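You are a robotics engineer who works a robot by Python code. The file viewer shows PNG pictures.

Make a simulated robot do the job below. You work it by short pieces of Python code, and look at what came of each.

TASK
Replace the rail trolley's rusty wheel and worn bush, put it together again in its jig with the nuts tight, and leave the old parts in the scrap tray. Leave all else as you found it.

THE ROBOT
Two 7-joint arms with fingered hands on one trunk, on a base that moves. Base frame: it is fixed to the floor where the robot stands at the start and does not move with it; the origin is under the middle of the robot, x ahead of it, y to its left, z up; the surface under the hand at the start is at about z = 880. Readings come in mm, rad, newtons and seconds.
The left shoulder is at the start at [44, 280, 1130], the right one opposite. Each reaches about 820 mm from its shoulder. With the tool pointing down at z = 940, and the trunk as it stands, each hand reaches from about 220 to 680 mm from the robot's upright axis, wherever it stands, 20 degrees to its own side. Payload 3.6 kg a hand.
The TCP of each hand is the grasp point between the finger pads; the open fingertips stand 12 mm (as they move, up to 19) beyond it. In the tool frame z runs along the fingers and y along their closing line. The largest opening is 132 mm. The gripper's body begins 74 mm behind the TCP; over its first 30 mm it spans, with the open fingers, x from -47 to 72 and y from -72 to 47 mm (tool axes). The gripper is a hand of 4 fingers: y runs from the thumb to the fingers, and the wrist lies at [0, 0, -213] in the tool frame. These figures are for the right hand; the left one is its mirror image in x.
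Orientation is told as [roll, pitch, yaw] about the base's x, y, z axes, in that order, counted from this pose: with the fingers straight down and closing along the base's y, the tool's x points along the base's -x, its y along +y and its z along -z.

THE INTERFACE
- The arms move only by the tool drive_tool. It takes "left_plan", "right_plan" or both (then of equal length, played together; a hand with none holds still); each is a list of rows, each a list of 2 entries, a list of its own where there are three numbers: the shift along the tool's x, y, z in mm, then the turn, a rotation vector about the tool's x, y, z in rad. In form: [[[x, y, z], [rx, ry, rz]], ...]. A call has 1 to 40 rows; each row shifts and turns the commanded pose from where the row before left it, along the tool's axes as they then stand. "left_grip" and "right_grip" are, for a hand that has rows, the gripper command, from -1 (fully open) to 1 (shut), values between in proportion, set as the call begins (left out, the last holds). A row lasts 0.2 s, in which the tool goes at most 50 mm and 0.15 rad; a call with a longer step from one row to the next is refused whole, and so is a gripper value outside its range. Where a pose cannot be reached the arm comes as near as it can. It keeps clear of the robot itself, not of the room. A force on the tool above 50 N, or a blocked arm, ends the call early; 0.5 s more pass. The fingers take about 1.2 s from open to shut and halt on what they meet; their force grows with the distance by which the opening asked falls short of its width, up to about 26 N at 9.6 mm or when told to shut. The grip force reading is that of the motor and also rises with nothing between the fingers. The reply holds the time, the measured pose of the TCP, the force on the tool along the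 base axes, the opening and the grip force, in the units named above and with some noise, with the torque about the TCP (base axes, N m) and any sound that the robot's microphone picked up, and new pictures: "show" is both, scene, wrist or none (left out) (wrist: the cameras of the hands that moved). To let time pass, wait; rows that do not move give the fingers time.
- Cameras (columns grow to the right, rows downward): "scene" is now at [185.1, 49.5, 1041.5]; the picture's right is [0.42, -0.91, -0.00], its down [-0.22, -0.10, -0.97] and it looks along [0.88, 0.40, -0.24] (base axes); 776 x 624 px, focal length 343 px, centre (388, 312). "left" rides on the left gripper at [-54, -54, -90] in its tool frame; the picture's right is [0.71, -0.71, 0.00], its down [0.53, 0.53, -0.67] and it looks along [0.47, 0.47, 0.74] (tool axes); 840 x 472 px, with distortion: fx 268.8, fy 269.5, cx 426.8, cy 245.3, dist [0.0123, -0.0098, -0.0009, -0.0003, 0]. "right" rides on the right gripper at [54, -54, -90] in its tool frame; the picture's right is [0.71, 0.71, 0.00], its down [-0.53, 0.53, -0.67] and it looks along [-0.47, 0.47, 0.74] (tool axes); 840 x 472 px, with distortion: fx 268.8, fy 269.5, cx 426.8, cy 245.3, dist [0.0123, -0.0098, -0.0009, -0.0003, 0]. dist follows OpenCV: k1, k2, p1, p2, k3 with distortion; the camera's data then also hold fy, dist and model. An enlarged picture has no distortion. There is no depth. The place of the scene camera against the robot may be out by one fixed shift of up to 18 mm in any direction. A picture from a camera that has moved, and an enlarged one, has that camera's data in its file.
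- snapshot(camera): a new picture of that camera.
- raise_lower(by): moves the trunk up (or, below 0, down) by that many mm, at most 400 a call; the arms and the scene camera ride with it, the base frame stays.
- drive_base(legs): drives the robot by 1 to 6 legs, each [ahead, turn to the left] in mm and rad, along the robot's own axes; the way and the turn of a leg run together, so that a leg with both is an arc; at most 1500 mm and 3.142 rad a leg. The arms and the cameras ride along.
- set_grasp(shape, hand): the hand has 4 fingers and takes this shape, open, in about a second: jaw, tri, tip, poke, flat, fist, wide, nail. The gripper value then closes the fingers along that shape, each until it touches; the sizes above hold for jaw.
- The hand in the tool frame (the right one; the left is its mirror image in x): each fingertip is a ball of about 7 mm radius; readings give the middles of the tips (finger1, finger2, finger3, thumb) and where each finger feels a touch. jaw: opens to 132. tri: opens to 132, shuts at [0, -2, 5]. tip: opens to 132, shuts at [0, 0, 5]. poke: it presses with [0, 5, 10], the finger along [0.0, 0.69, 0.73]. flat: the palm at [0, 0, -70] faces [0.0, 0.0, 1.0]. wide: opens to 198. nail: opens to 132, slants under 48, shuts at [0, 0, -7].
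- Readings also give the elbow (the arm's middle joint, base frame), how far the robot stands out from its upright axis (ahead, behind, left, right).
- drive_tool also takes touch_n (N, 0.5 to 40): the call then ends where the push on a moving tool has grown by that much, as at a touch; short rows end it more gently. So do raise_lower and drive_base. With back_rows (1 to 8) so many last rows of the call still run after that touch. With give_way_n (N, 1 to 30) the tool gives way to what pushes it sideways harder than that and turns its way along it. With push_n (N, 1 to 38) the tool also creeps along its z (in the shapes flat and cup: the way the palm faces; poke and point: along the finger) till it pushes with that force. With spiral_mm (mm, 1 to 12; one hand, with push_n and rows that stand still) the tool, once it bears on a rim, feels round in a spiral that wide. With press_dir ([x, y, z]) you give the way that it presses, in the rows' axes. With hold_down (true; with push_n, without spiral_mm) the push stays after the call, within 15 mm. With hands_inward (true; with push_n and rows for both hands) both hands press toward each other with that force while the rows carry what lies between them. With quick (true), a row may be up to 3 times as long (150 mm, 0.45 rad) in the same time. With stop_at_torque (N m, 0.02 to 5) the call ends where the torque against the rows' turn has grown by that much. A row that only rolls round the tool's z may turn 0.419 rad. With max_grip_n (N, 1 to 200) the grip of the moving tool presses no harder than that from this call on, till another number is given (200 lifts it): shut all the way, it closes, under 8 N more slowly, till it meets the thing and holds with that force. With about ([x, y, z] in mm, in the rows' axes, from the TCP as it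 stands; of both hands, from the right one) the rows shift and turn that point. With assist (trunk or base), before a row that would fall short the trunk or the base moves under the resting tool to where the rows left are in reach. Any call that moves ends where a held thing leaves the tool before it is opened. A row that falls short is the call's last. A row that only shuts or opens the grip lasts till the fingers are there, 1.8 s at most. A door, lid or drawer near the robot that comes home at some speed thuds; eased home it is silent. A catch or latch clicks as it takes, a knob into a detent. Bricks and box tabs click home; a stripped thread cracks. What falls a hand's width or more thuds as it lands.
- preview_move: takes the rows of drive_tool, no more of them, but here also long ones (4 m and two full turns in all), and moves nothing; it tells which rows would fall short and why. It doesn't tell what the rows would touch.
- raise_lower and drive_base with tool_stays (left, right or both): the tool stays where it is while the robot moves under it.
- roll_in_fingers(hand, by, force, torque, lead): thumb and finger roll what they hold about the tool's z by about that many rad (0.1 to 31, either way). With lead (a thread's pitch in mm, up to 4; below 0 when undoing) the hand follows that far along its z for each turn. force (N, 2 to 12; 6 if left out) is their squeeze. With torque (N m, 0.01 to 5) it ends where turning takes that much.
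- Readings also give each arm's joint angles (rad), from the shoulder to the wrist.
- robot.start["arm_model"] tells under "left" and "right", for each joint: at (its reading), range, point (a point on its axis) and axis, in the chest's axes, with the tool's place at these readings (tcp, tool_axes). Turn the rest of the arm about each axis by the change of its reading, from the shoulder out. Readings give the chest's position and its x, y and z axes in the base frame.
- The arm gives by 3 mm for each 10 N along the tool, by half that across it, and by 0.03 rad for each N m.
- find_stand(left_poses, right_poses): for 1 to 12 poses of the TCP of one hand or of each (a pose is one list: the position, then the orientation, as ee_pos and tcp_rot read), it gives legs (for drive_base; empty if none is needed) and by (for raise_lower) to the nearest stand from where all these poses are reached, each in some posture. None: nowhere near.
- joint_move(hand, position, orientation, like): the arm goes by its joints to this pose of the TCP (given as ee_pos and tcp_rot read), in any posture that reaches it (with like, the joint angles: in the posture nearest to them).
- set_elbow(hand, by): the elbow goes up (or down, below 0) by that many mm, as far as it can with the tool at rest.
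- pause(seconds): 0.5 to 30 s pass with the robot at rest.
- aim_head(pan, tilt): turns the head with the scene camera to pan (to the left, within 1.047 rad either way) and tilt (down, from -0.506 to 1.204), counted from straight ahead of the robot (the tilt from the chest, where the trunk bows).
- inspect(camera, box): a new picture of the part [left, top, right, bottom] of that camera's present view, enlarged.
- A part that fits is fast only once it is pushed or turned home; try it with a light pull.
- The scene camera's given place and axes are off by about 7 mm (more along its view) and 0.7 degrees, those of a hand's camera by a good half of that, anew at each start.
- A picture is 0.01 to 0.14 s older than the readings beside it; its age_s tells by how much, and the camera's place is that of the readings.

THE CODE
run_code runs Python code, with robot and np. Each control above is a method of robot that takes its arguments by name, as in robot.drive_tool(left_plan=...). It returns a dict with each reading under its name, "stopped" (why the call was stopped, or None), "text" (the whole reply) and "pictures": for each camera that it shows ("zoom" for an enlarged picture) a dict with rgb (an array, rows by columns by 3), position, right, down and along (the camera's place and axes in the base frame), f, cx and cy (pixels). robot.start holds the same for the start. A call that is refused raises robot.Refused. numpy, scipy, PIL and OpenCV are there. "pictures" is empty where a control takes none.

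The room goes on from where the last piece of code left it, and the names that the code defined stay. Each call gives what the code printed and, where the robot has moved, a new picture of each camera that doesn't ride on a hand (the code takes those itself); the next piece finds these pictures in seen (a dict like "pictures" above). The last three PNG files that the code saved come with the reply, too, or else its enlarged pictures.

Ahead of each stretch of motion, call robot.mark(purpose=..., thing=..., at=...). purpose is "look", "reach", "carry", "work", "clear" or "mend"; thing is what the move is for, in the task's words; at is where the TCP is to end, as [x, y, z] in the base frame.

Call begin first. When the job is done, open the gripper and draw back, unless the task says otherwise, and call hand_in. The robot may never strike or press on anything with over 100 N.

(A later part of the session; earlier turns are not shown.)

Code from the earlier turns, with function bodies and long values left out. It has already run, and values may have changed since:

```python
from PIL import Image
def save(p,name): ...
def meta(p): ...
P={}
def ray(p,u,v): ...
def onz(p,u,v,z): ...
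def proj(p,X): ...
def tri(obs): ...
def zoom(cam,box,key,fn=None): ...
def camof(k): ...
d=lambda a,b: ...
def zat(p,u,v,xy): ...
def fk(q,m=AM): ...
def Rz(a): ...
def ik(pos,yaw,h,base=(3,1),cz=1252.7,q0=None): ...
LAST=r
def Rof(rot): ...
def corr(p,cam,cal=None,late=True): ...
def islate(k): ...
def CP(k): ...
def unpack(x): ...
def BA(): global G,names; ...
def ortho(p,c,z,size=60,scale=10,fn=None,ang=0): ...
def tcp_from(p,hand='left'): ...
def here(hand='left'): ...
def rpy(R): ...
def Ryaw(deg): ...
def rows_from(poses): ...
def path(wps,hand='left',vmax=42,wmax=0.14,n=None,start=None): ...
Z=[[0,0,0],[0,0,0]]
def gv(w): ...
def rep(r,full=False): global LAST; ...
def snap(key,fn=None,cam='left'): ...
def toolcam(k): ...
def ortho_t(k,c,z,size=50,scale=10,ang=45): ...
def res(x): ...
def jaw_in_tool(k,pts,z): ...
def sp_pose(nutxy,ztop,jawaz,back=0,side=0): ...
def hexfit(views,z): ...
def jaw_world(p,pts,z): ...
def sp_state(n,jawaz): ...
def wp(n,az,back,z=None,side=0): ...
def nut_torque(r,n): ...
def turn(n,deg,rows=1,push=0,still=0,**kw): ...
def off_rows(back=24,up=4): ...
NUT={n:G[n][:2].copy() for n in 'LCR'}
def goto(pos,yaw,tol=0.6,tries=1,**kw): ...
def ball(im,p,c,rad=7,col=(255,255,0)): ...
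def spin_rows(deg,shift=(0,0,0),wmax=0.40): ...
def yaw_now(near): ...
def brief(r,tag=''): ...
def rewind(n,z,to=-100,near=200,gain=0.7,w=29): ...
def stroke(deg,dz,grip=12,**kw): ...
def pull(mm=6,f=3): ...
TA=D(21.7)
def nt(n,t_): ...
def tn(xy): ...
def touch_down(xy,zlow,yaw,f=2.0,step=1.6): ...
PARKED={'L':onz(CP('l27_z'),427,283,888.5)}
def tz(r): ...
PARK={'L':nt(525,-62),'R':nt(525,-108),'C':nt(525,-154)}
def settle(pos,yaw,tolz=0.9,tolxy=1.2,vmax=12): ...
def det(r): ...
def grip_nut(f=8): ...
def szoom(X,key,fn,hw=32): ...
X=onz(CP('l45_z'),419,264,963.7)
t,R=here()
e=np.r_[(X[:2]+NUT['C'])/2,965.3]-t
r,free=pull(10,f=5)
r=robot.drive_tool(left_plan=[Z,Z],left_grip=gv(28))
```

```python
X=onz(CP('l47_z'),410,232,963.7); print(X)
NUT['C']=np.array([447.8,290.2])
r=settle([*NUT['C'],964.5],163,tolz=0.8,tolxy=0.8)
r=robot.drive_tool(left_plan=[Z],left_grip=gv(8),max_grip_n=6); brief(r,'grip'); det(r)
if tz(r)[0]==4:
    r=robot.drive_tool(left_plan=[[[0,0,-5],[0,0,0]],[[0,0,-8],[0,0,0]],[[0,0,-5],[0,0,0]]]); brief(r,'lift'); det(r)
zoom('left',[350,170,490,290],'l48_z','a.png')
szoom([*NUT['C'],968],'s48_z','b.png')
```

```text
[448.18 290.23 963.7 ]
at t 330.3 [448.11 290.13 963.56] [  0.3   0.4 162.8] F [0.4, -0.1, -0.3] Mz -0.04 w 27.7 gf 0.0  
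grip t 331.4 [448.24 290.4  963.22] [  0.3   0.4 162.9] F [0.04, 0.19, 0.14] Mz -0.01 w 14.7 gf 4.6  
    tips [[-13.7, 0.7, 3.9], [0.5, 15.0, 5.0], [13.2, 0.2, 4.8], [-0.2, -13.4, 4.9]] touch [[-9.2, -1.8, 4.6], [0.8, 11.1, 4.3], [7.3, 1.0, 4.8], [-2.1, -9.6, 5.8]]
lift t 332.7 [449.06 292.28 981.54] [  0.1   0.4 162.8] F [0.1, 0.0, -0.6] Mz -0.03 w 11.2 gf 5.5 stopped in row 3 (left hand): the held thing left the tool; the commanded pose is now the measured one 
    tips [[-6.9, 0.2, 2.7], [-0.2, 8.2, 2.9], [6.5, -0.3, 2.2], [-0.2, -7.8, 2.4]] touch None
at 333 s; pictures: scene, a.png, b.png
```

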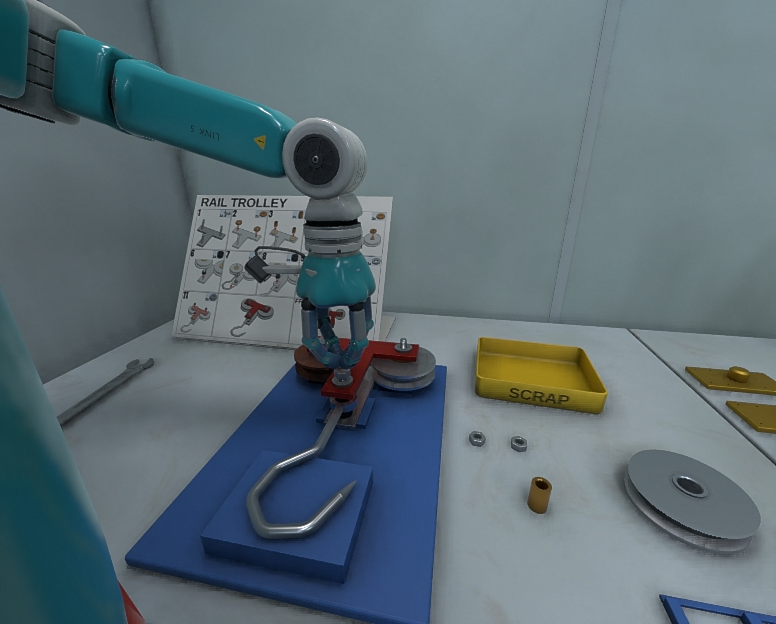

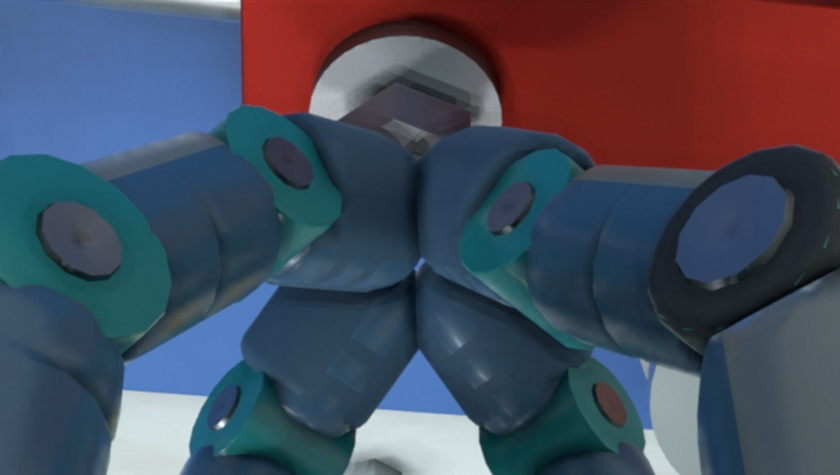

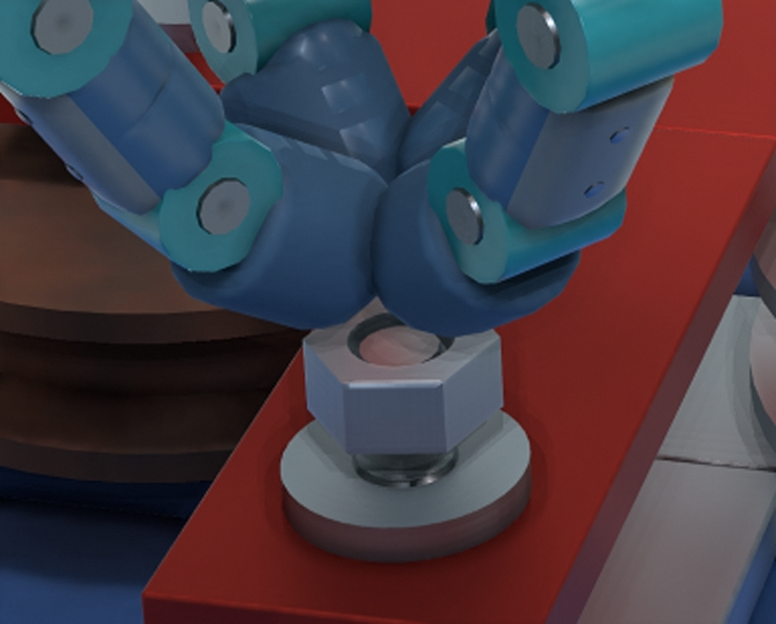

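```python
t,R=here()
r=robot.drive_tool(left_plan=[Z]+path([([*NUT['C'],975],110),([*NUT['C'],964.5],60)],vmax=5,wmax=0.148,start=(t,R))+[Z],left_grip=gv(30)); brief(r,'open')
zoom('left',[350,170,490,290],'l49_z','a.png')
szoom([*NUT['C'],960],'s49_z','b.png')
```

```text
open t 336.9 [448.25 288.85 962.88] [ 0.1 -0.2 59.9] F [0.1, -0.3, 0.4] Mz -0.01 w 28.6 gf 0.1
at 337 s; pictures: scene, a.png, b.png
```

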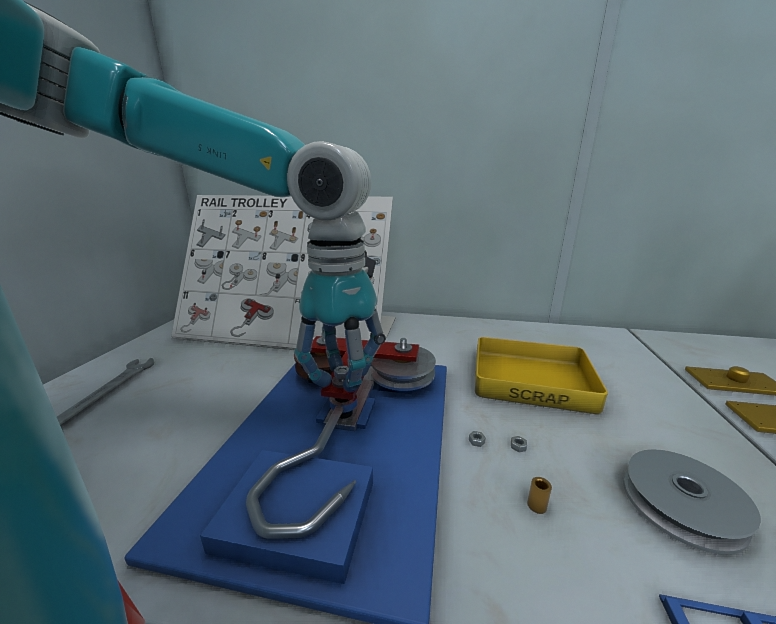

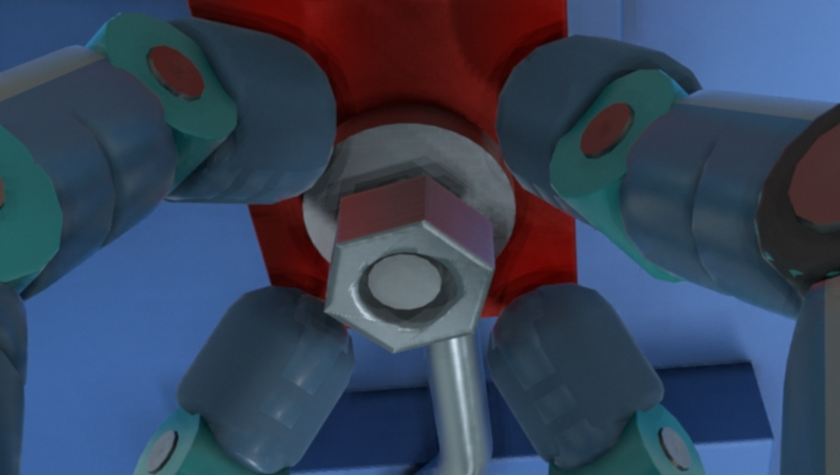

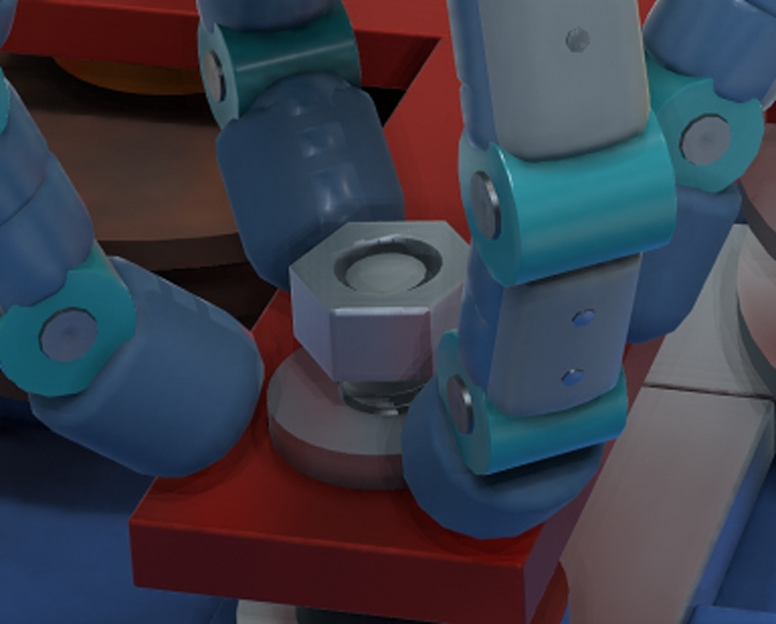

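```python
p=CP('l49_z'); X=onz(p,404,282,963.7); print(X)
nc,na,e=hexfit([(p,[(425,222),(493,268),(474,331),(394,351),(326,310),(334,246)])],965.4); print(nc,na,e)
yw=(na-135)%30; yw+=30*np.round((62-yw)/30); print(yw)
NUT['C']=(X[:2]*2+NUT['C'])/3
r=settle([*NUT['C'],964.5],yw,tolz=0.9,tolxy=0.8)
r=robot.drive_tool(left_plan=[Z,Z],left_grip=1,max_grip_n=13); brief(r,'grip'); det(r)
if tz(r)[0]==4 and tz(r)[1]<7:
    rows=[[[0,0,-dz],[0,0,-a]] for dz,a in [(0,.15),(0,.3),(0.3,.3),(1.2,.3),(2.5,.25),(3,.2),(4,.15),(4,.1)]]
    r=robot.drive_tool(left_plan=rows); brief(r,'lift'); det(r)
zoom('left',[350,170,490,290],'l50_z','a.png')
szoom([*NUT['C'],968],'s50_z','b.png')
```

```text
[447.18 290.38 963.7 ]
[447.67 290.04] 3.999253575509549 0.20367321714123005
48.999253575509556
at t 338.3 [447.05 290.89 963.88] [-0.4  0.1 49.2] F [-0.4, -0.2, 0.0] Mz 0.0 w 28.6 gf 0.0  
grip t 339.6 [447.25 290.49 963.69] [-0.4  0.1 49.2] F [0.13, -0.64, 0.35] Mz -0.02 w 11.7 gf 9.5  
    tips [[-12.6, -0.6, 5.2], [0.5, 12.1, 4.5], [13.1, -0.5, 6.1], [0.2, -13.7, 6.1]] touch [[-9.9, 0.5, 5.7], [-1.2, 7.7, 5.3], [8.8, -0.2, 5.6], [0.7, -10.4, 6.4]]
Traceback (most recent call last):
  File "code70", line 10, in <module>
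    r=robot.drive_tool(left_plan=rows); brief(r,'lift'); det(r)
Refused: row 5 steps farther than a row can; nothing moved
at 340 s; pictures: scene
```

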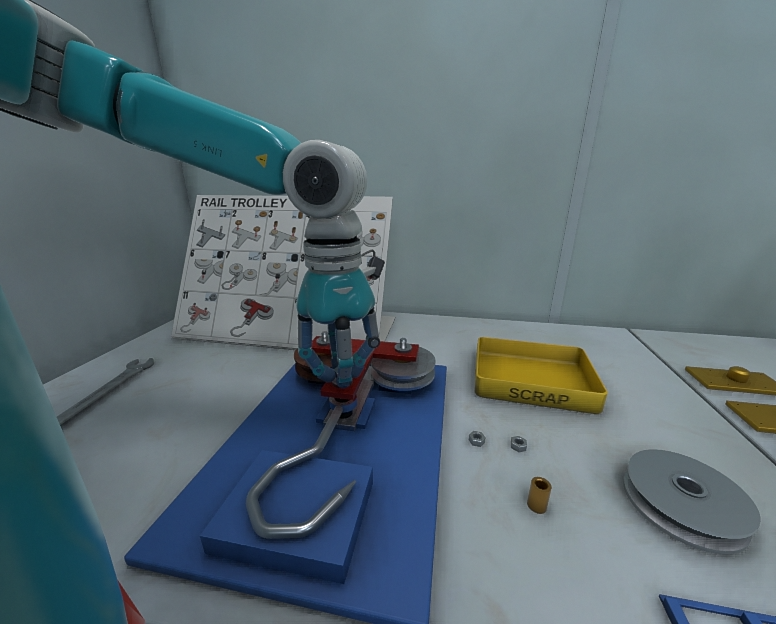

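```python
rows=[[[0,0,-dz],[0,0,-a]] for dz,a in [(0,.15),(0.1,.3),(0.3,.3),(1.2,.25),(1.8,.2),(2.5,.145),(3,.145),(3.5,.145),(3,.1)]]
r=robot.drive_tool(left_plan=rows); brief(r,'lift'); det(r)
zoom('left',[350,170,490,290],'l50_z','a.png')
szoom([*NUT['C'],968],'s50_z','b.png')
```

```text
lift t 342.2 [448.17 289.53 979.91] [  0.3   0.2 148.4] F [1.0, -0.6, 0.3] Mz -0.01 w 11.0 gf 9.0  
    tips [[-11.1, 0.7, 4.4], [0.1, 8.6, 3.3], [9.3, 0.1, 4.2], [-0.2, -10.4, 3.9]] touch [[-9.7, -0.4, 4.1], [0.3, 8.0, 3.1], [7.9, -0.4, 4.2], [0.1, -8.9, 4.1]]
at 342 s; pictures: scene, a.png, b.png
```

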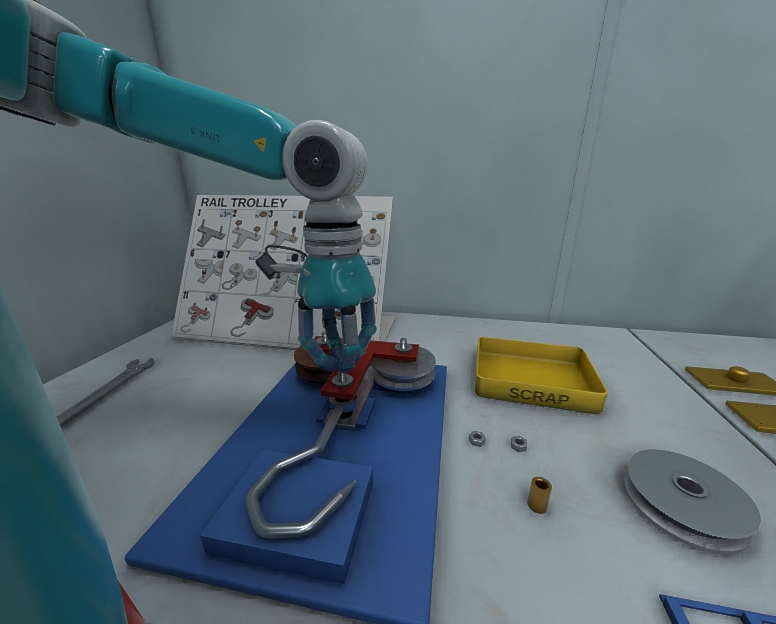

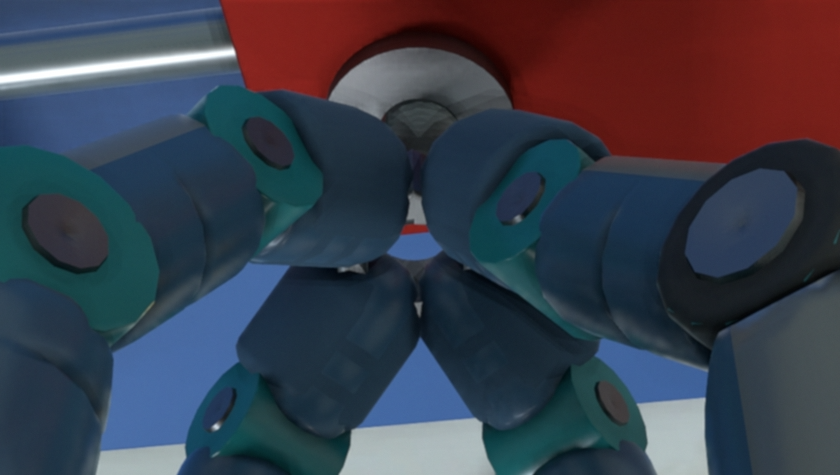

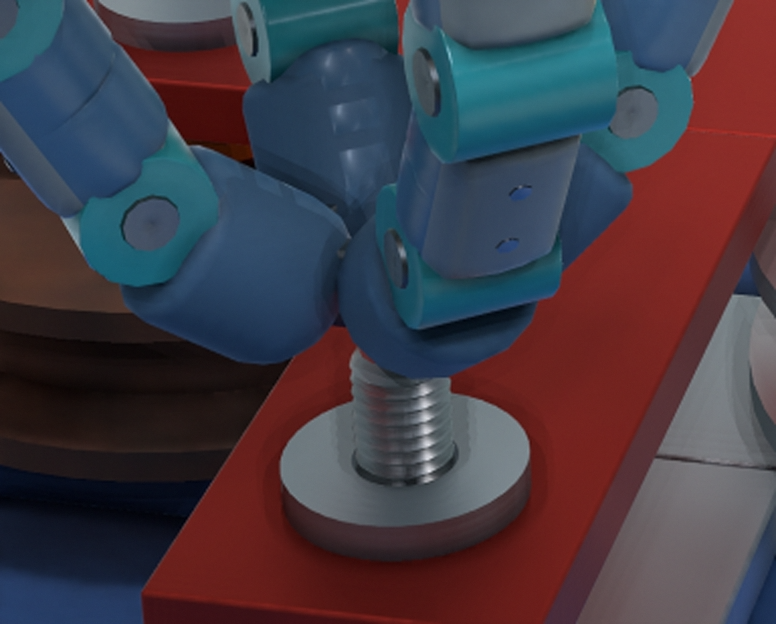

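```python
q=PARK['C']; t,R=here()
robot.mark(purpose='carry',thing='middle nut',at=[*q,894])
r=robot.drive_tool(left_plan=path([([t[0]+4,t[1]-10,995],143),([q[0]-10,q[1]+30,965],80),([q[0],q[1],902],67)],wmax=0.145)); brief(r); det(r)
r=touch_down(q,887,67)
r=robot.drive_tool(left_plan=[Z,Z],left_grip=gv(31)); brief(r)
robot.mark(purpose='clear',thing='middle nut',at=[*PARK['C'],915])
r=robot.drive_tool(left_plan=[[[0,0,-5],[0,0,0]],[[0,0,-12],[0,0,0]]]); brief(r)
zoom('left',[350,140,490,260],'l51_z','a.png')
snap('l51','b.png')
```

```text
t 345.2 [542.24  52.86 900.96] [-0.2  0.  66.8] F [0.1, -0.5, -0.7] Mz -0.02 w 10.6 gf 9.5  
    tips [[-11.1, 0.7, 4.4], [0.1, 8.6, 3.3], [9.3, 0.1, 4.2], [0.1, -9.6, 5.1]] touch [[-9.8, -0.1, 4.2], [-0.1, 8.3, 2.2], [7.7, 0.6, 4.2], [0.3, -10.6, 5.0]]
touch t 347.3 [545.55  52.32 892.36] [-0.  -0.2 67.2] F [0.2, 0.1, 0.0] Mz 0.02 w 10.8 gf 10.6 stopped in row 8 (left hand): the force on the tool changed by as much as was asked; the commanded pose now lies on the row's line, as far along as the tool got 
 t 349.0 [545.28  51.52 892.56] [ 0.1 -0.1 67.2] F [-0.27, 0.21, 1.8] Mz -0.01 w 30.5 gf 0.0  
 t 350.1 [546.49  52.56 908.14] [ 0.1 -0.1 67.2] F [-0.3, 0.5, 0.2] Mz 0.03 w 32.0 gf 0.2
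at 350 s; pictures: scene, a.png, b.png
```

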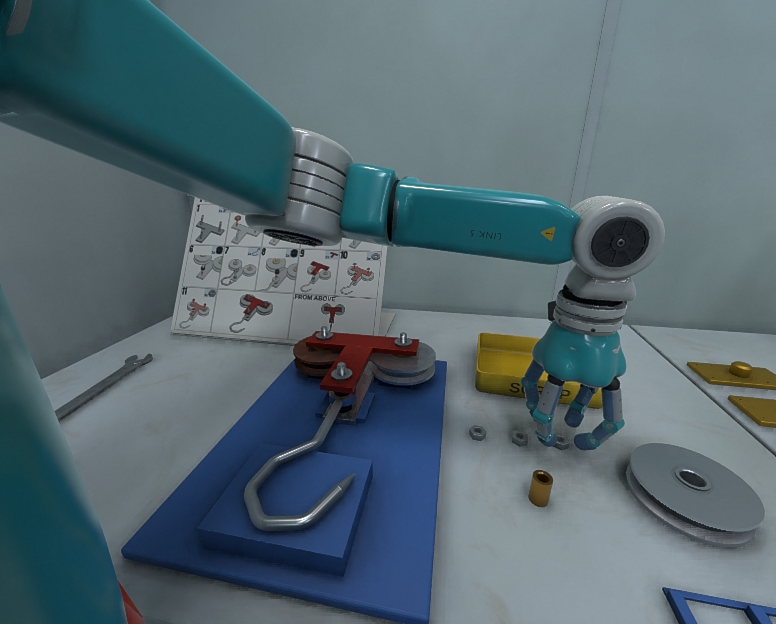

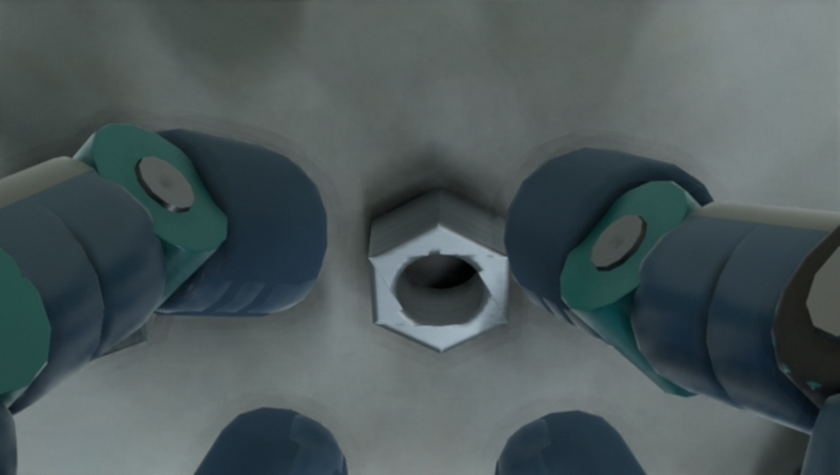

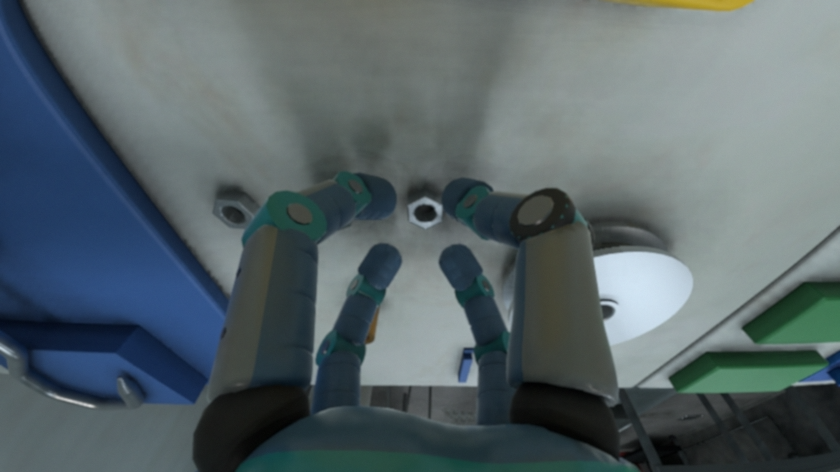

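```python
PARKED['C']=onz(CP('l51_z'),441,288,888.5); print(PARKED)
JCT=(NUT['L']+NUT['R'])/2; v=NUT['L']-NUT['R']; print(JCT,np.degrees(np.arctan2(v[1],v[0]))-90,np.linalg.norm(v))
PY=66.4
robot.mark(purpose='reach',thing='top plate',at=[*JCT,951])
t,R=here()
r=robot.drive_tool(left_plan=path([([t[0],t[1]+15,960],67),([548,240,1005],PY),([*JCT,985],PY)])+[Z],left_grip=gv(84)); brief(r); det(r)
snap('l52','a.png')
zoom('left',[250,90,600,290],'l52_z','b.png')
szoom([*JCT,945],'s52_z','c.png',hw=75)
```

```text
{'L': array([510.82, 136.66, 888.5 ]), 'R': array([527.95,  90.98, 888.5 ]), 'C': array([547.18,  50.4 , 888.5 ])}
[540.35 325.7 ] 20.8693477948339 119.8636308477263
 t 352.7 [538.83 324.64 983.46] [ 0.1  0.1 66.4] F [0.6, 0.1, 0.7] Mz 0.0 w 83.8 gf 0.0  
    tips [[-48.8, 0.0, 5.0], [0.1, 48.8, 4.8], [48.1, 1.4, 5.0], [0.5, -48.2, 4.8]] touch None
at 353 s; pictures: scene, a.png, b.png, c.png
```

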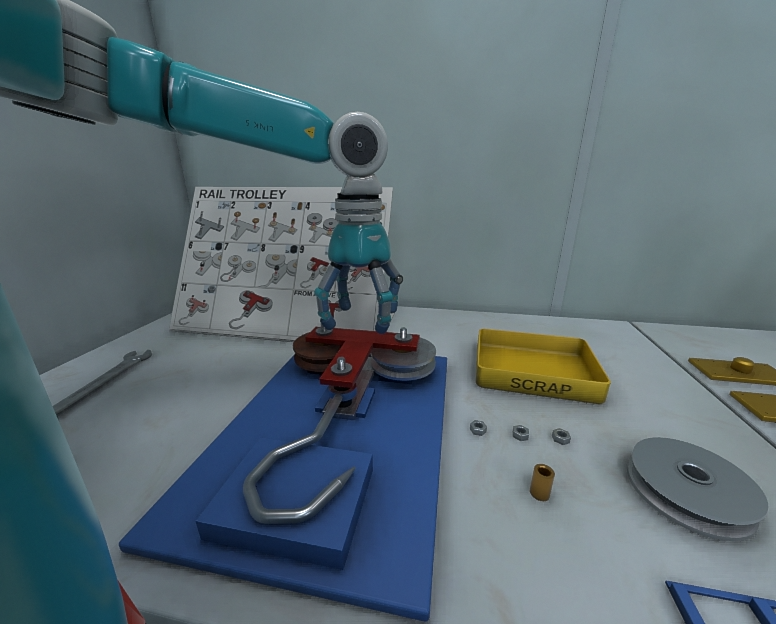

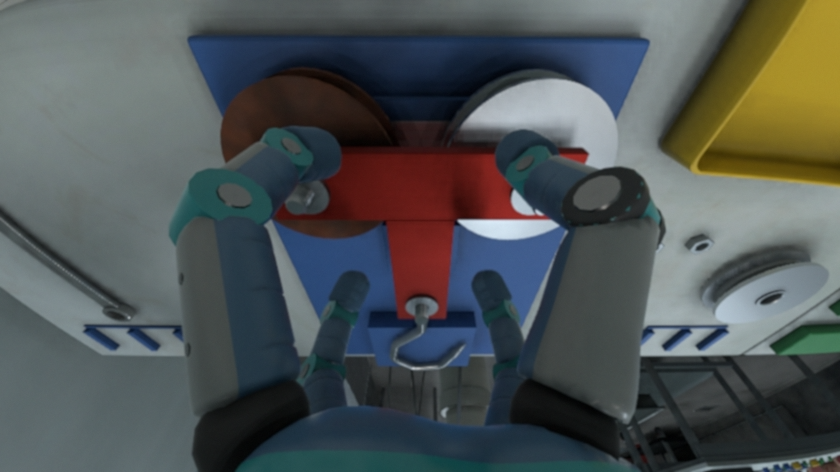

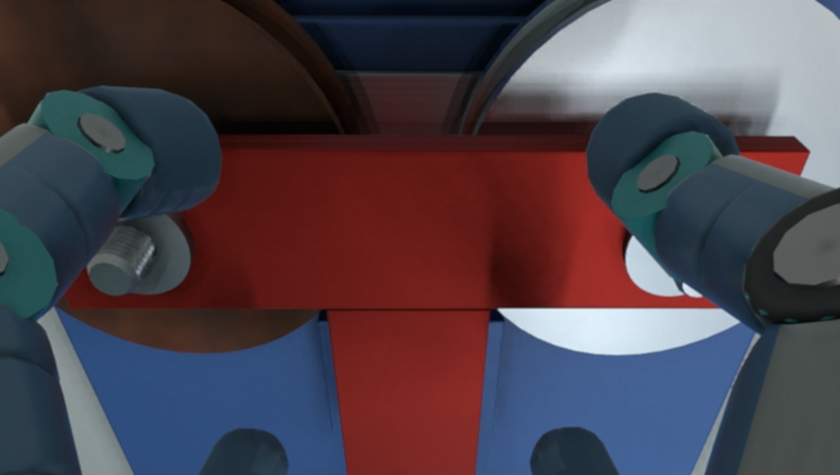

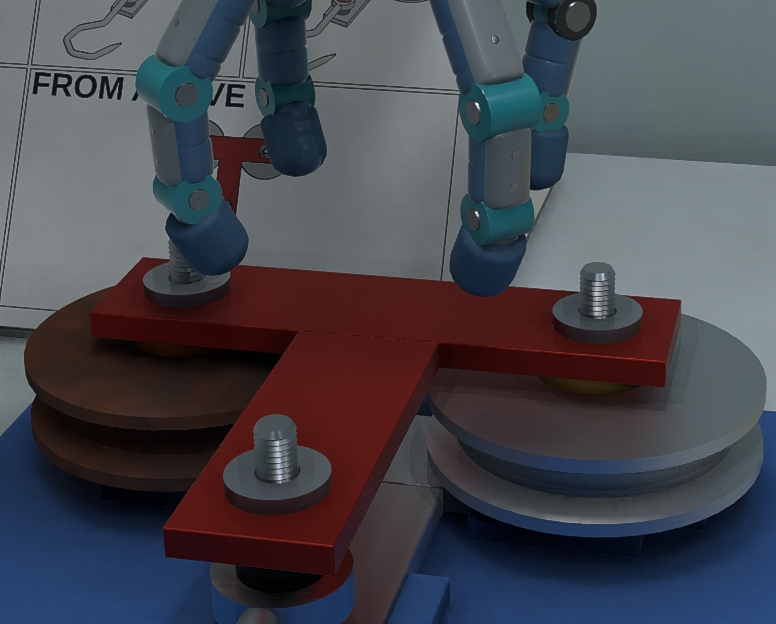

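```python
p=CP('l52_z'); ZP=946.8
iL,iR=onz(p,327,310,ZP),onz(p,490,309,ZP); b1,b2=onz(p,230,150,ZP),onz(p,580,151.5,ZP); f1,f2=onz(p,100,309,ZP),onz(p,730,308,ZP)
v=f1-f2; ang=np.arctan2(v[1],v[0])-np.pi/2; nv=np.array([np.cos(ang),np.sin(ang),0])
wid=((b1+b2)/2-(iL+iR)/2)@nv; JCT=((iL+iR)/2+nv*wid/2)[:2]; print(JCT,np.degrees(ang),wid,np.linalg.norm(iL-iR), tri([(p,327,310),(CP('s52_z'),296,332)]),tri([(p,490,309),(CP('s52_z'),439,343)]))
PY=np.degrees(ang)+45
r=settle([*JCT,950.8],PY,tolz=0.8,tolxy=1.0)
r=robot.drive_tool(left_plan=[Z,Z,Z],left_grip=1,max_grip_n=200); brief(r,'grip'); det(r)
zoom('left',[250,130,600,330],'l53_z','a.png')
szoom([*JCT,945],'s53_z','b.png',hw=75)
```

```text
[540.54 325.93] 21.306896966854694 39.79816888509021 39.52507973911521 (array([514.41, 337.41, 946.8 ]), [0.4, 0.4]) (array([529.48, 300.41, 947.06]), [0.0, 0.0])
at t 354.0 [541.53 326.04 951.04] [-0.1  0.1 66.4] F [-0.4, -0.5, -0.7] Mz 0.0 w 83.8 gf 0.0  
grip t 355.9 [540.64 325.68 951.33] [ 0.2  0.2 66.4] F [-0.09, 1.17, 3.74] Mz -0.13 w 46.6 gf 26.0  
    tips [[-30.8, 0.6, 5.0], [-0.7, 33.0, 4.8], [32.8, -0.3, 5.4], [-0.1, -27.9, 6.0]] touch [[-30.3, 3.0, 13.0], [-3.8, 33.3, 12.9], [32.9, 0.7, 13.2], None]
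at 357 s; pictures: scene, a.png, b.png
```

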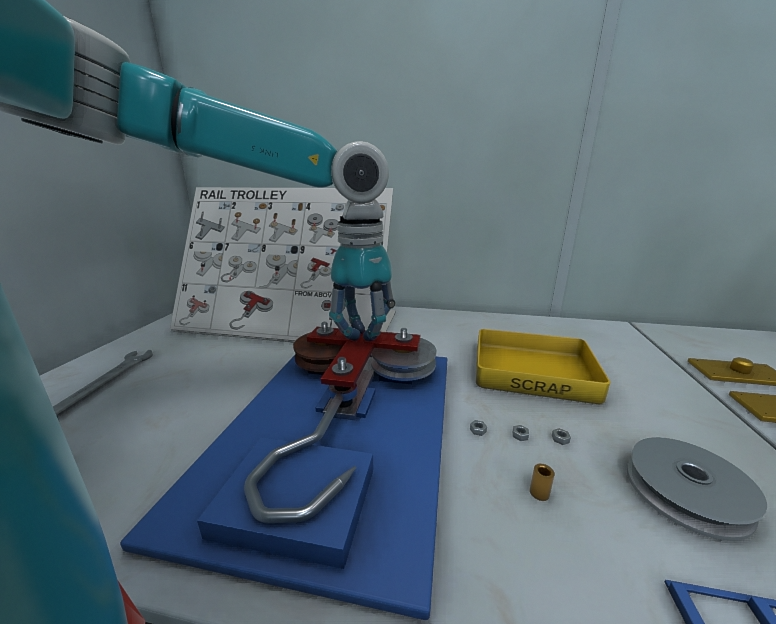

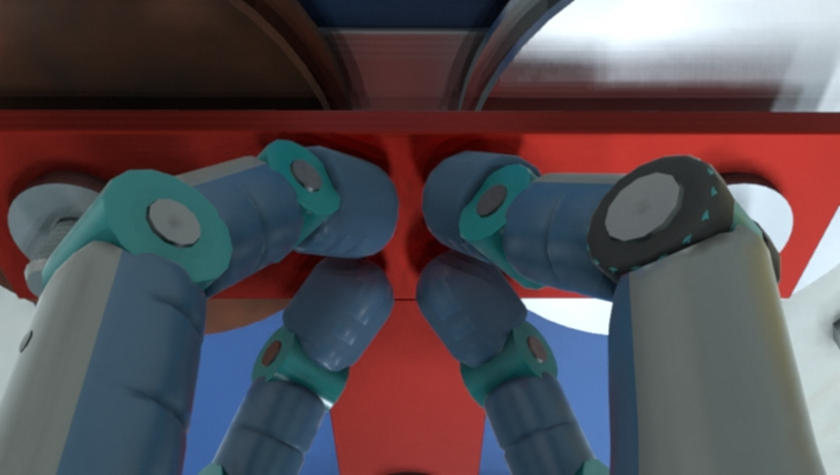

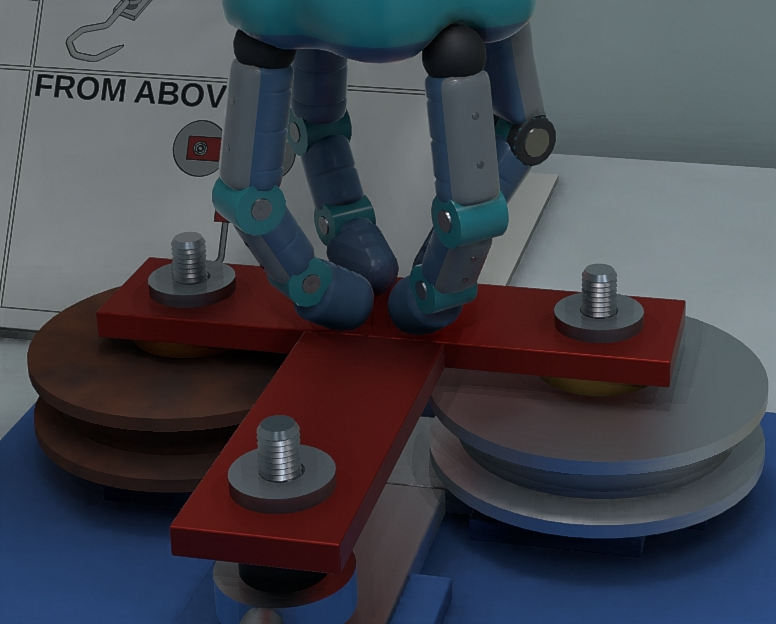

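```python
print(LAST['time_s'], r['text'])
print(tcp_from(P['l53_z'])[0], here()[0])
r=robot.pause(seconds=0.5); rep(r)
```

```text
267.6 time_s: 355.9
left_ee_pos: [541.0, 326.5, 957.9]
left_tcp_rot: [-0.001, 0.0, 1.158]
left_force: [-0.1, 0.6, 5.4]
left_mean force: [-0.09, 1.17, 3.74]
left_moment: [-0.13, 0.02, -0.13]
left_grip_width: 46.6
left_finger_force: 26.0
left_shape: jaw
left_fingertips: [[-30.8, 0.6, 5.0], [-0.7, 33.0, 4.8], [32.8, -0.3, 5.4], [-0.1, -27.9, 6.0]]
left_touch: [[-30.3, 3.0, 13.0], [-3.8, 33.3, 12.9], [32.9, 0.7, 13.2], -]
left_joint angles: [0.588, 1.508, -0.836, 1.813, -1.649, 1.297, 0.419]
left_elbow: [330.4, 510.1, 1251.9]
right_ee_pos: [267.7, -330.8, 1237.7]
right_tcp_rot: [0.0, -0.001, -0.378]
right_force: [0.4, 0.6, -0.5]
right_mean force: [0.16, 0.06, -0.19]
right_moment: [-0.03, -0.01, 0.01]
right_grip_width: 131.7
right_finger_force: 0.0
right_shape: jaw
right_fingertips: [[71.6, -0.2, 5.2], [-0.2, 72.3, 5.2], [-72.1, -0.5, 4.2], [0.0, -73.3, 5.0]]
right_joint angles: [1.712, 1.197, -1.119, 1.99, 2.016, -1.756, -0.34]
right_elbow: [62.2, -526.2, 1386.0]
left joints allow a turn about the tool's z of: [3.316, -2.618]
trunk travel left (down, up): [-534.0, 142.0]
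robot x, y, heading: [6.5, 13.4, -0.379]
stands out: [463.0, 261.0, 646.0, 543.0]
chest position: [5.1, 14.1, 1257.3]
chest axes: [[0.9298, -0.3681, -0.0055], [0.3681, 0.9298, 0.0004], [0.005, -0.0024, 1.0]]
head pan, tilt: [0.948, 0.379]
[541.58 325.08 956.62] [541.58 325.08 956.62]
t 357.1 stop: None | tcp [541.67 324.21 958.51] rpy [-0.29  0.08 66.43] | F [-1.7, 0.9, 18.5] M [-0.02, -0.03, 0.01] w 7.9 gf 0.1
    left_mean force: [-0.9, 0.72, 13.32]
    left_fingertips: [[-9.7, -0.3, 4.8], [0.7, 11.8, 5.3], [9.5, -0.1, 4.5], [-0.6, -10.9, 4.4]]
    left_joint angles: [0.588, 1.508, -0.834, 1.815, -1.648, 1.295, 0.419]
at 357 s; pictures: scene
```

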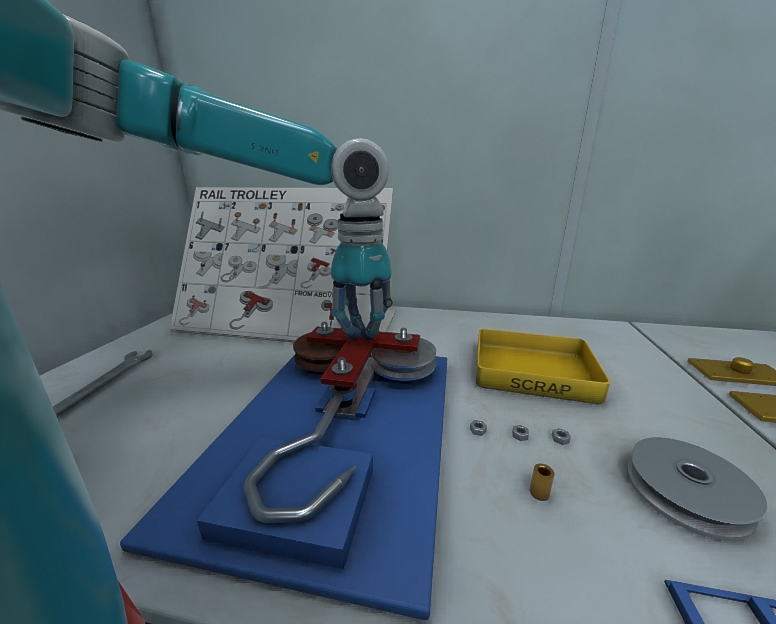

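```python
robot.mark(purpose='mend',thing='grip the top plate deeper',at=[*JCT,948])
r=robot.drive_tool(left_plan=[[[0,0,-6],[0,0,0]],[[0,0,-5],[0,0,0]],Z,Z],left_grip=gv(84)); brief(r); det(r)
c=nt(360,440)
ims=[ortho(CP(k),c,889,220,4,None,TA-np.pi/2) for k in ['l1_sp','lz0']]
Image.fromarray(np.hstack(ims)).save('a.png')
c=nt(370,-240)
ims=[ortho(CP(k),c,889,220,4,None,TA-np.pi/2) for k in ['r2','l19_new']]
Image.fromarray(np.hstack(ims)).save('b.png')
```

```text
t 358.1 [541.22 327.18 962.27] [-0.  -0.  66.4] F [-0.03, -0.08, -0.01] Mz 0.02 w 83.4 gf 0.0  
    tips [[-49.8, 0.5, 4.9], [-0.4, 49.3, 4.8], [47.6, -0.2, 4.5], [0.1, -49.5, 3.8]] touch None
at 358 s; pictures: scene, a.png, b.png
```

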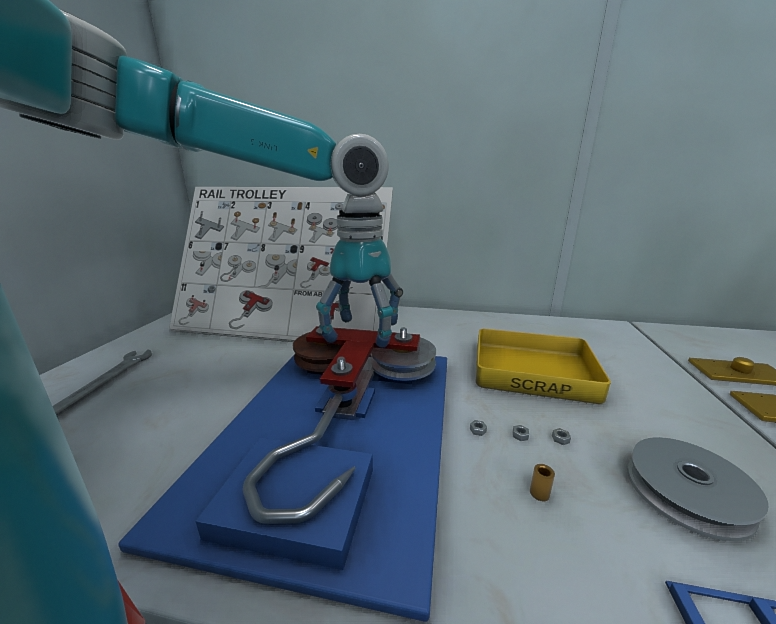

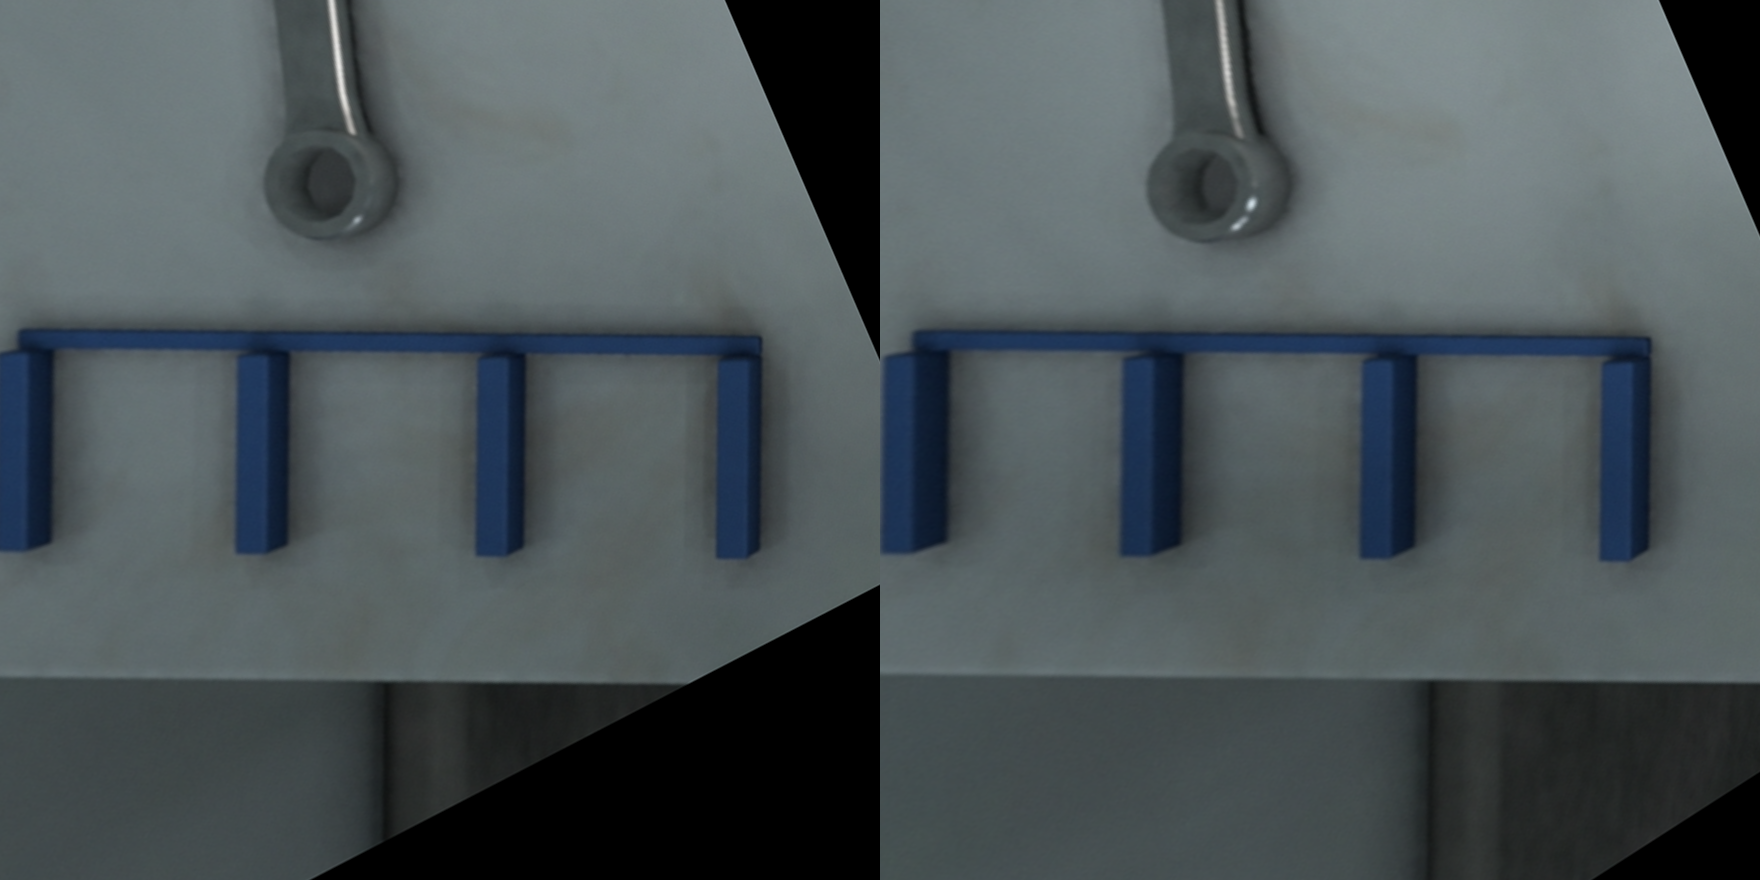

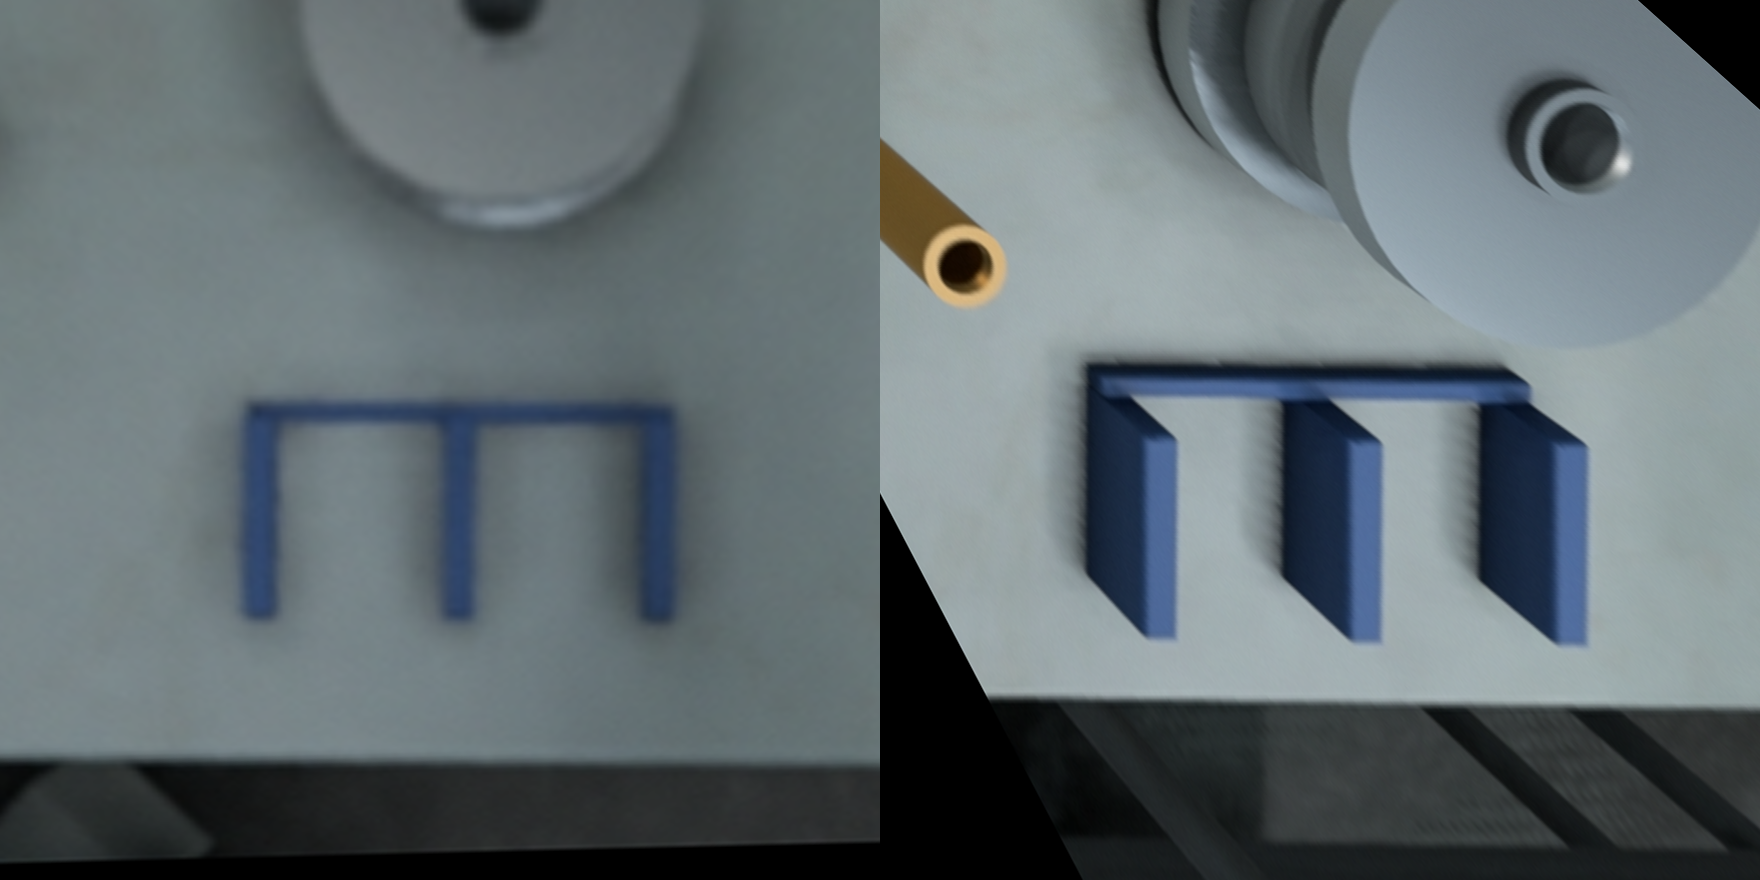

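```python
robot.mark(purpose='reach',thing='top plate',at=[*JCT,947])
r=robot.drive_tool(left_plan=path([([*JCT,952],PY)],n=2)+[[[0,0,1.6],[0,0,0]]]*6,touch_n=2,back_rows=1) if False else None
rows=path([([*JCT,951],PY)],n=3)+[[[0,0,1.5],[0,0,0]]]*5
r=robot.drive_tool(left_plan=rows,touch_n=2); brief(r,'touch'); det(r)
szoom([*JCT,945],'s54_z','b.png',hw=60)
```

```text
touch t 360.3 [540.82 325.7  944.41] [ 0.1  0.2 66.4] F [0.3, 0.2, 0.1] Mz 0.0 w 83.7 gf 0.1  
    tips [[-49.8, 0.5, 4.9], [-0.4, 49.3, 4.8], [49.3, 0.4, 4.5], [0.1, -49.5, 3.8]] touch None
at 360 s; pictures: scene, b.png
```

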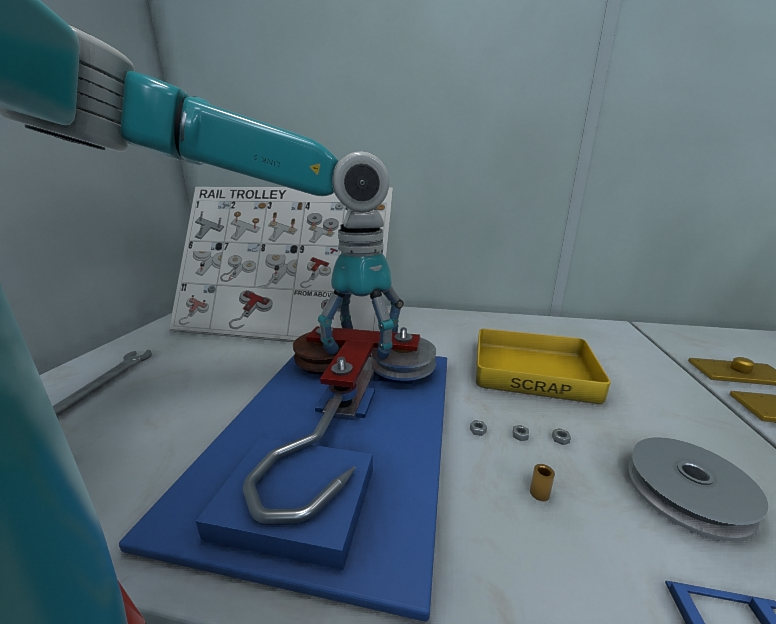

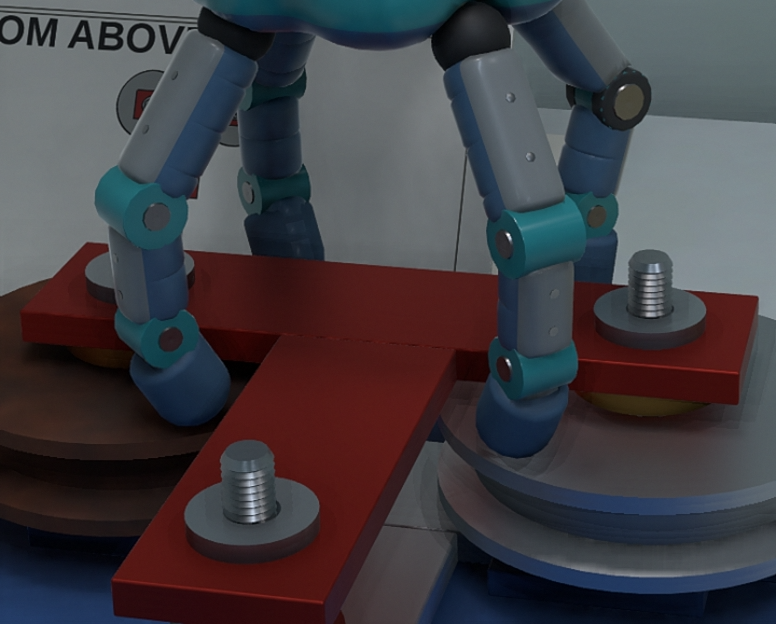

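```python
r=robot.drive_tool(left_plan=[[[0,0,-1.8],[0,0,0]]]); brief(r)
r=robot.drive_tool(left_plan=[Z,Z,Z],left_grip=1,max_grip_n=18); brief(r,'grip'); det(r); print(r['left_ee_pos'])
zoom('left',[250,130,600,330],'l55_z','a.png')
PL_PICK=here()
if tz(r)[0]==4 and tz(r)[1]<8:
    robot.mark(purpose='carry',thing='top plate',at=[*JCT,985])
    r=robot.drive_tool(left_plan=[[[0,0,-2],[0,0,0]]]*4+[Z,Z,Z]); brief(r,'lift'); det(r); print(r['left_moment'])
zoom('left',[250,130,600,330],'l56_z','b.png')
szoom([*JCT,945],'s56_z','c.png',hw=75)
```

```text
t 360.9 [542.68 324.26 945.89] [ 0.1  0.1 66.4] F [0.0, -0.1, -0.5] Mz 0.0 w 83.7 gf 0.1  
grip t 362.8 [543.67 328.67 949.78] [-0.2 -0.3 66.5] F [0.52, 2.34, 3.09] Mz -0.03 w 51.0 gf 0.1  
    tips [[-30.4, -0.4, 6.3], [-0.5, 41.5, 4.9], [40.7, -0.3, 4.5], [0.4, -28.2, 4.9]] touch [None, None, [36.4, 0.2, 5.2], None]
[543.2, 328.5, 949.7]
at 363 s; pictures: scene, a.png, b.png, c.png
```

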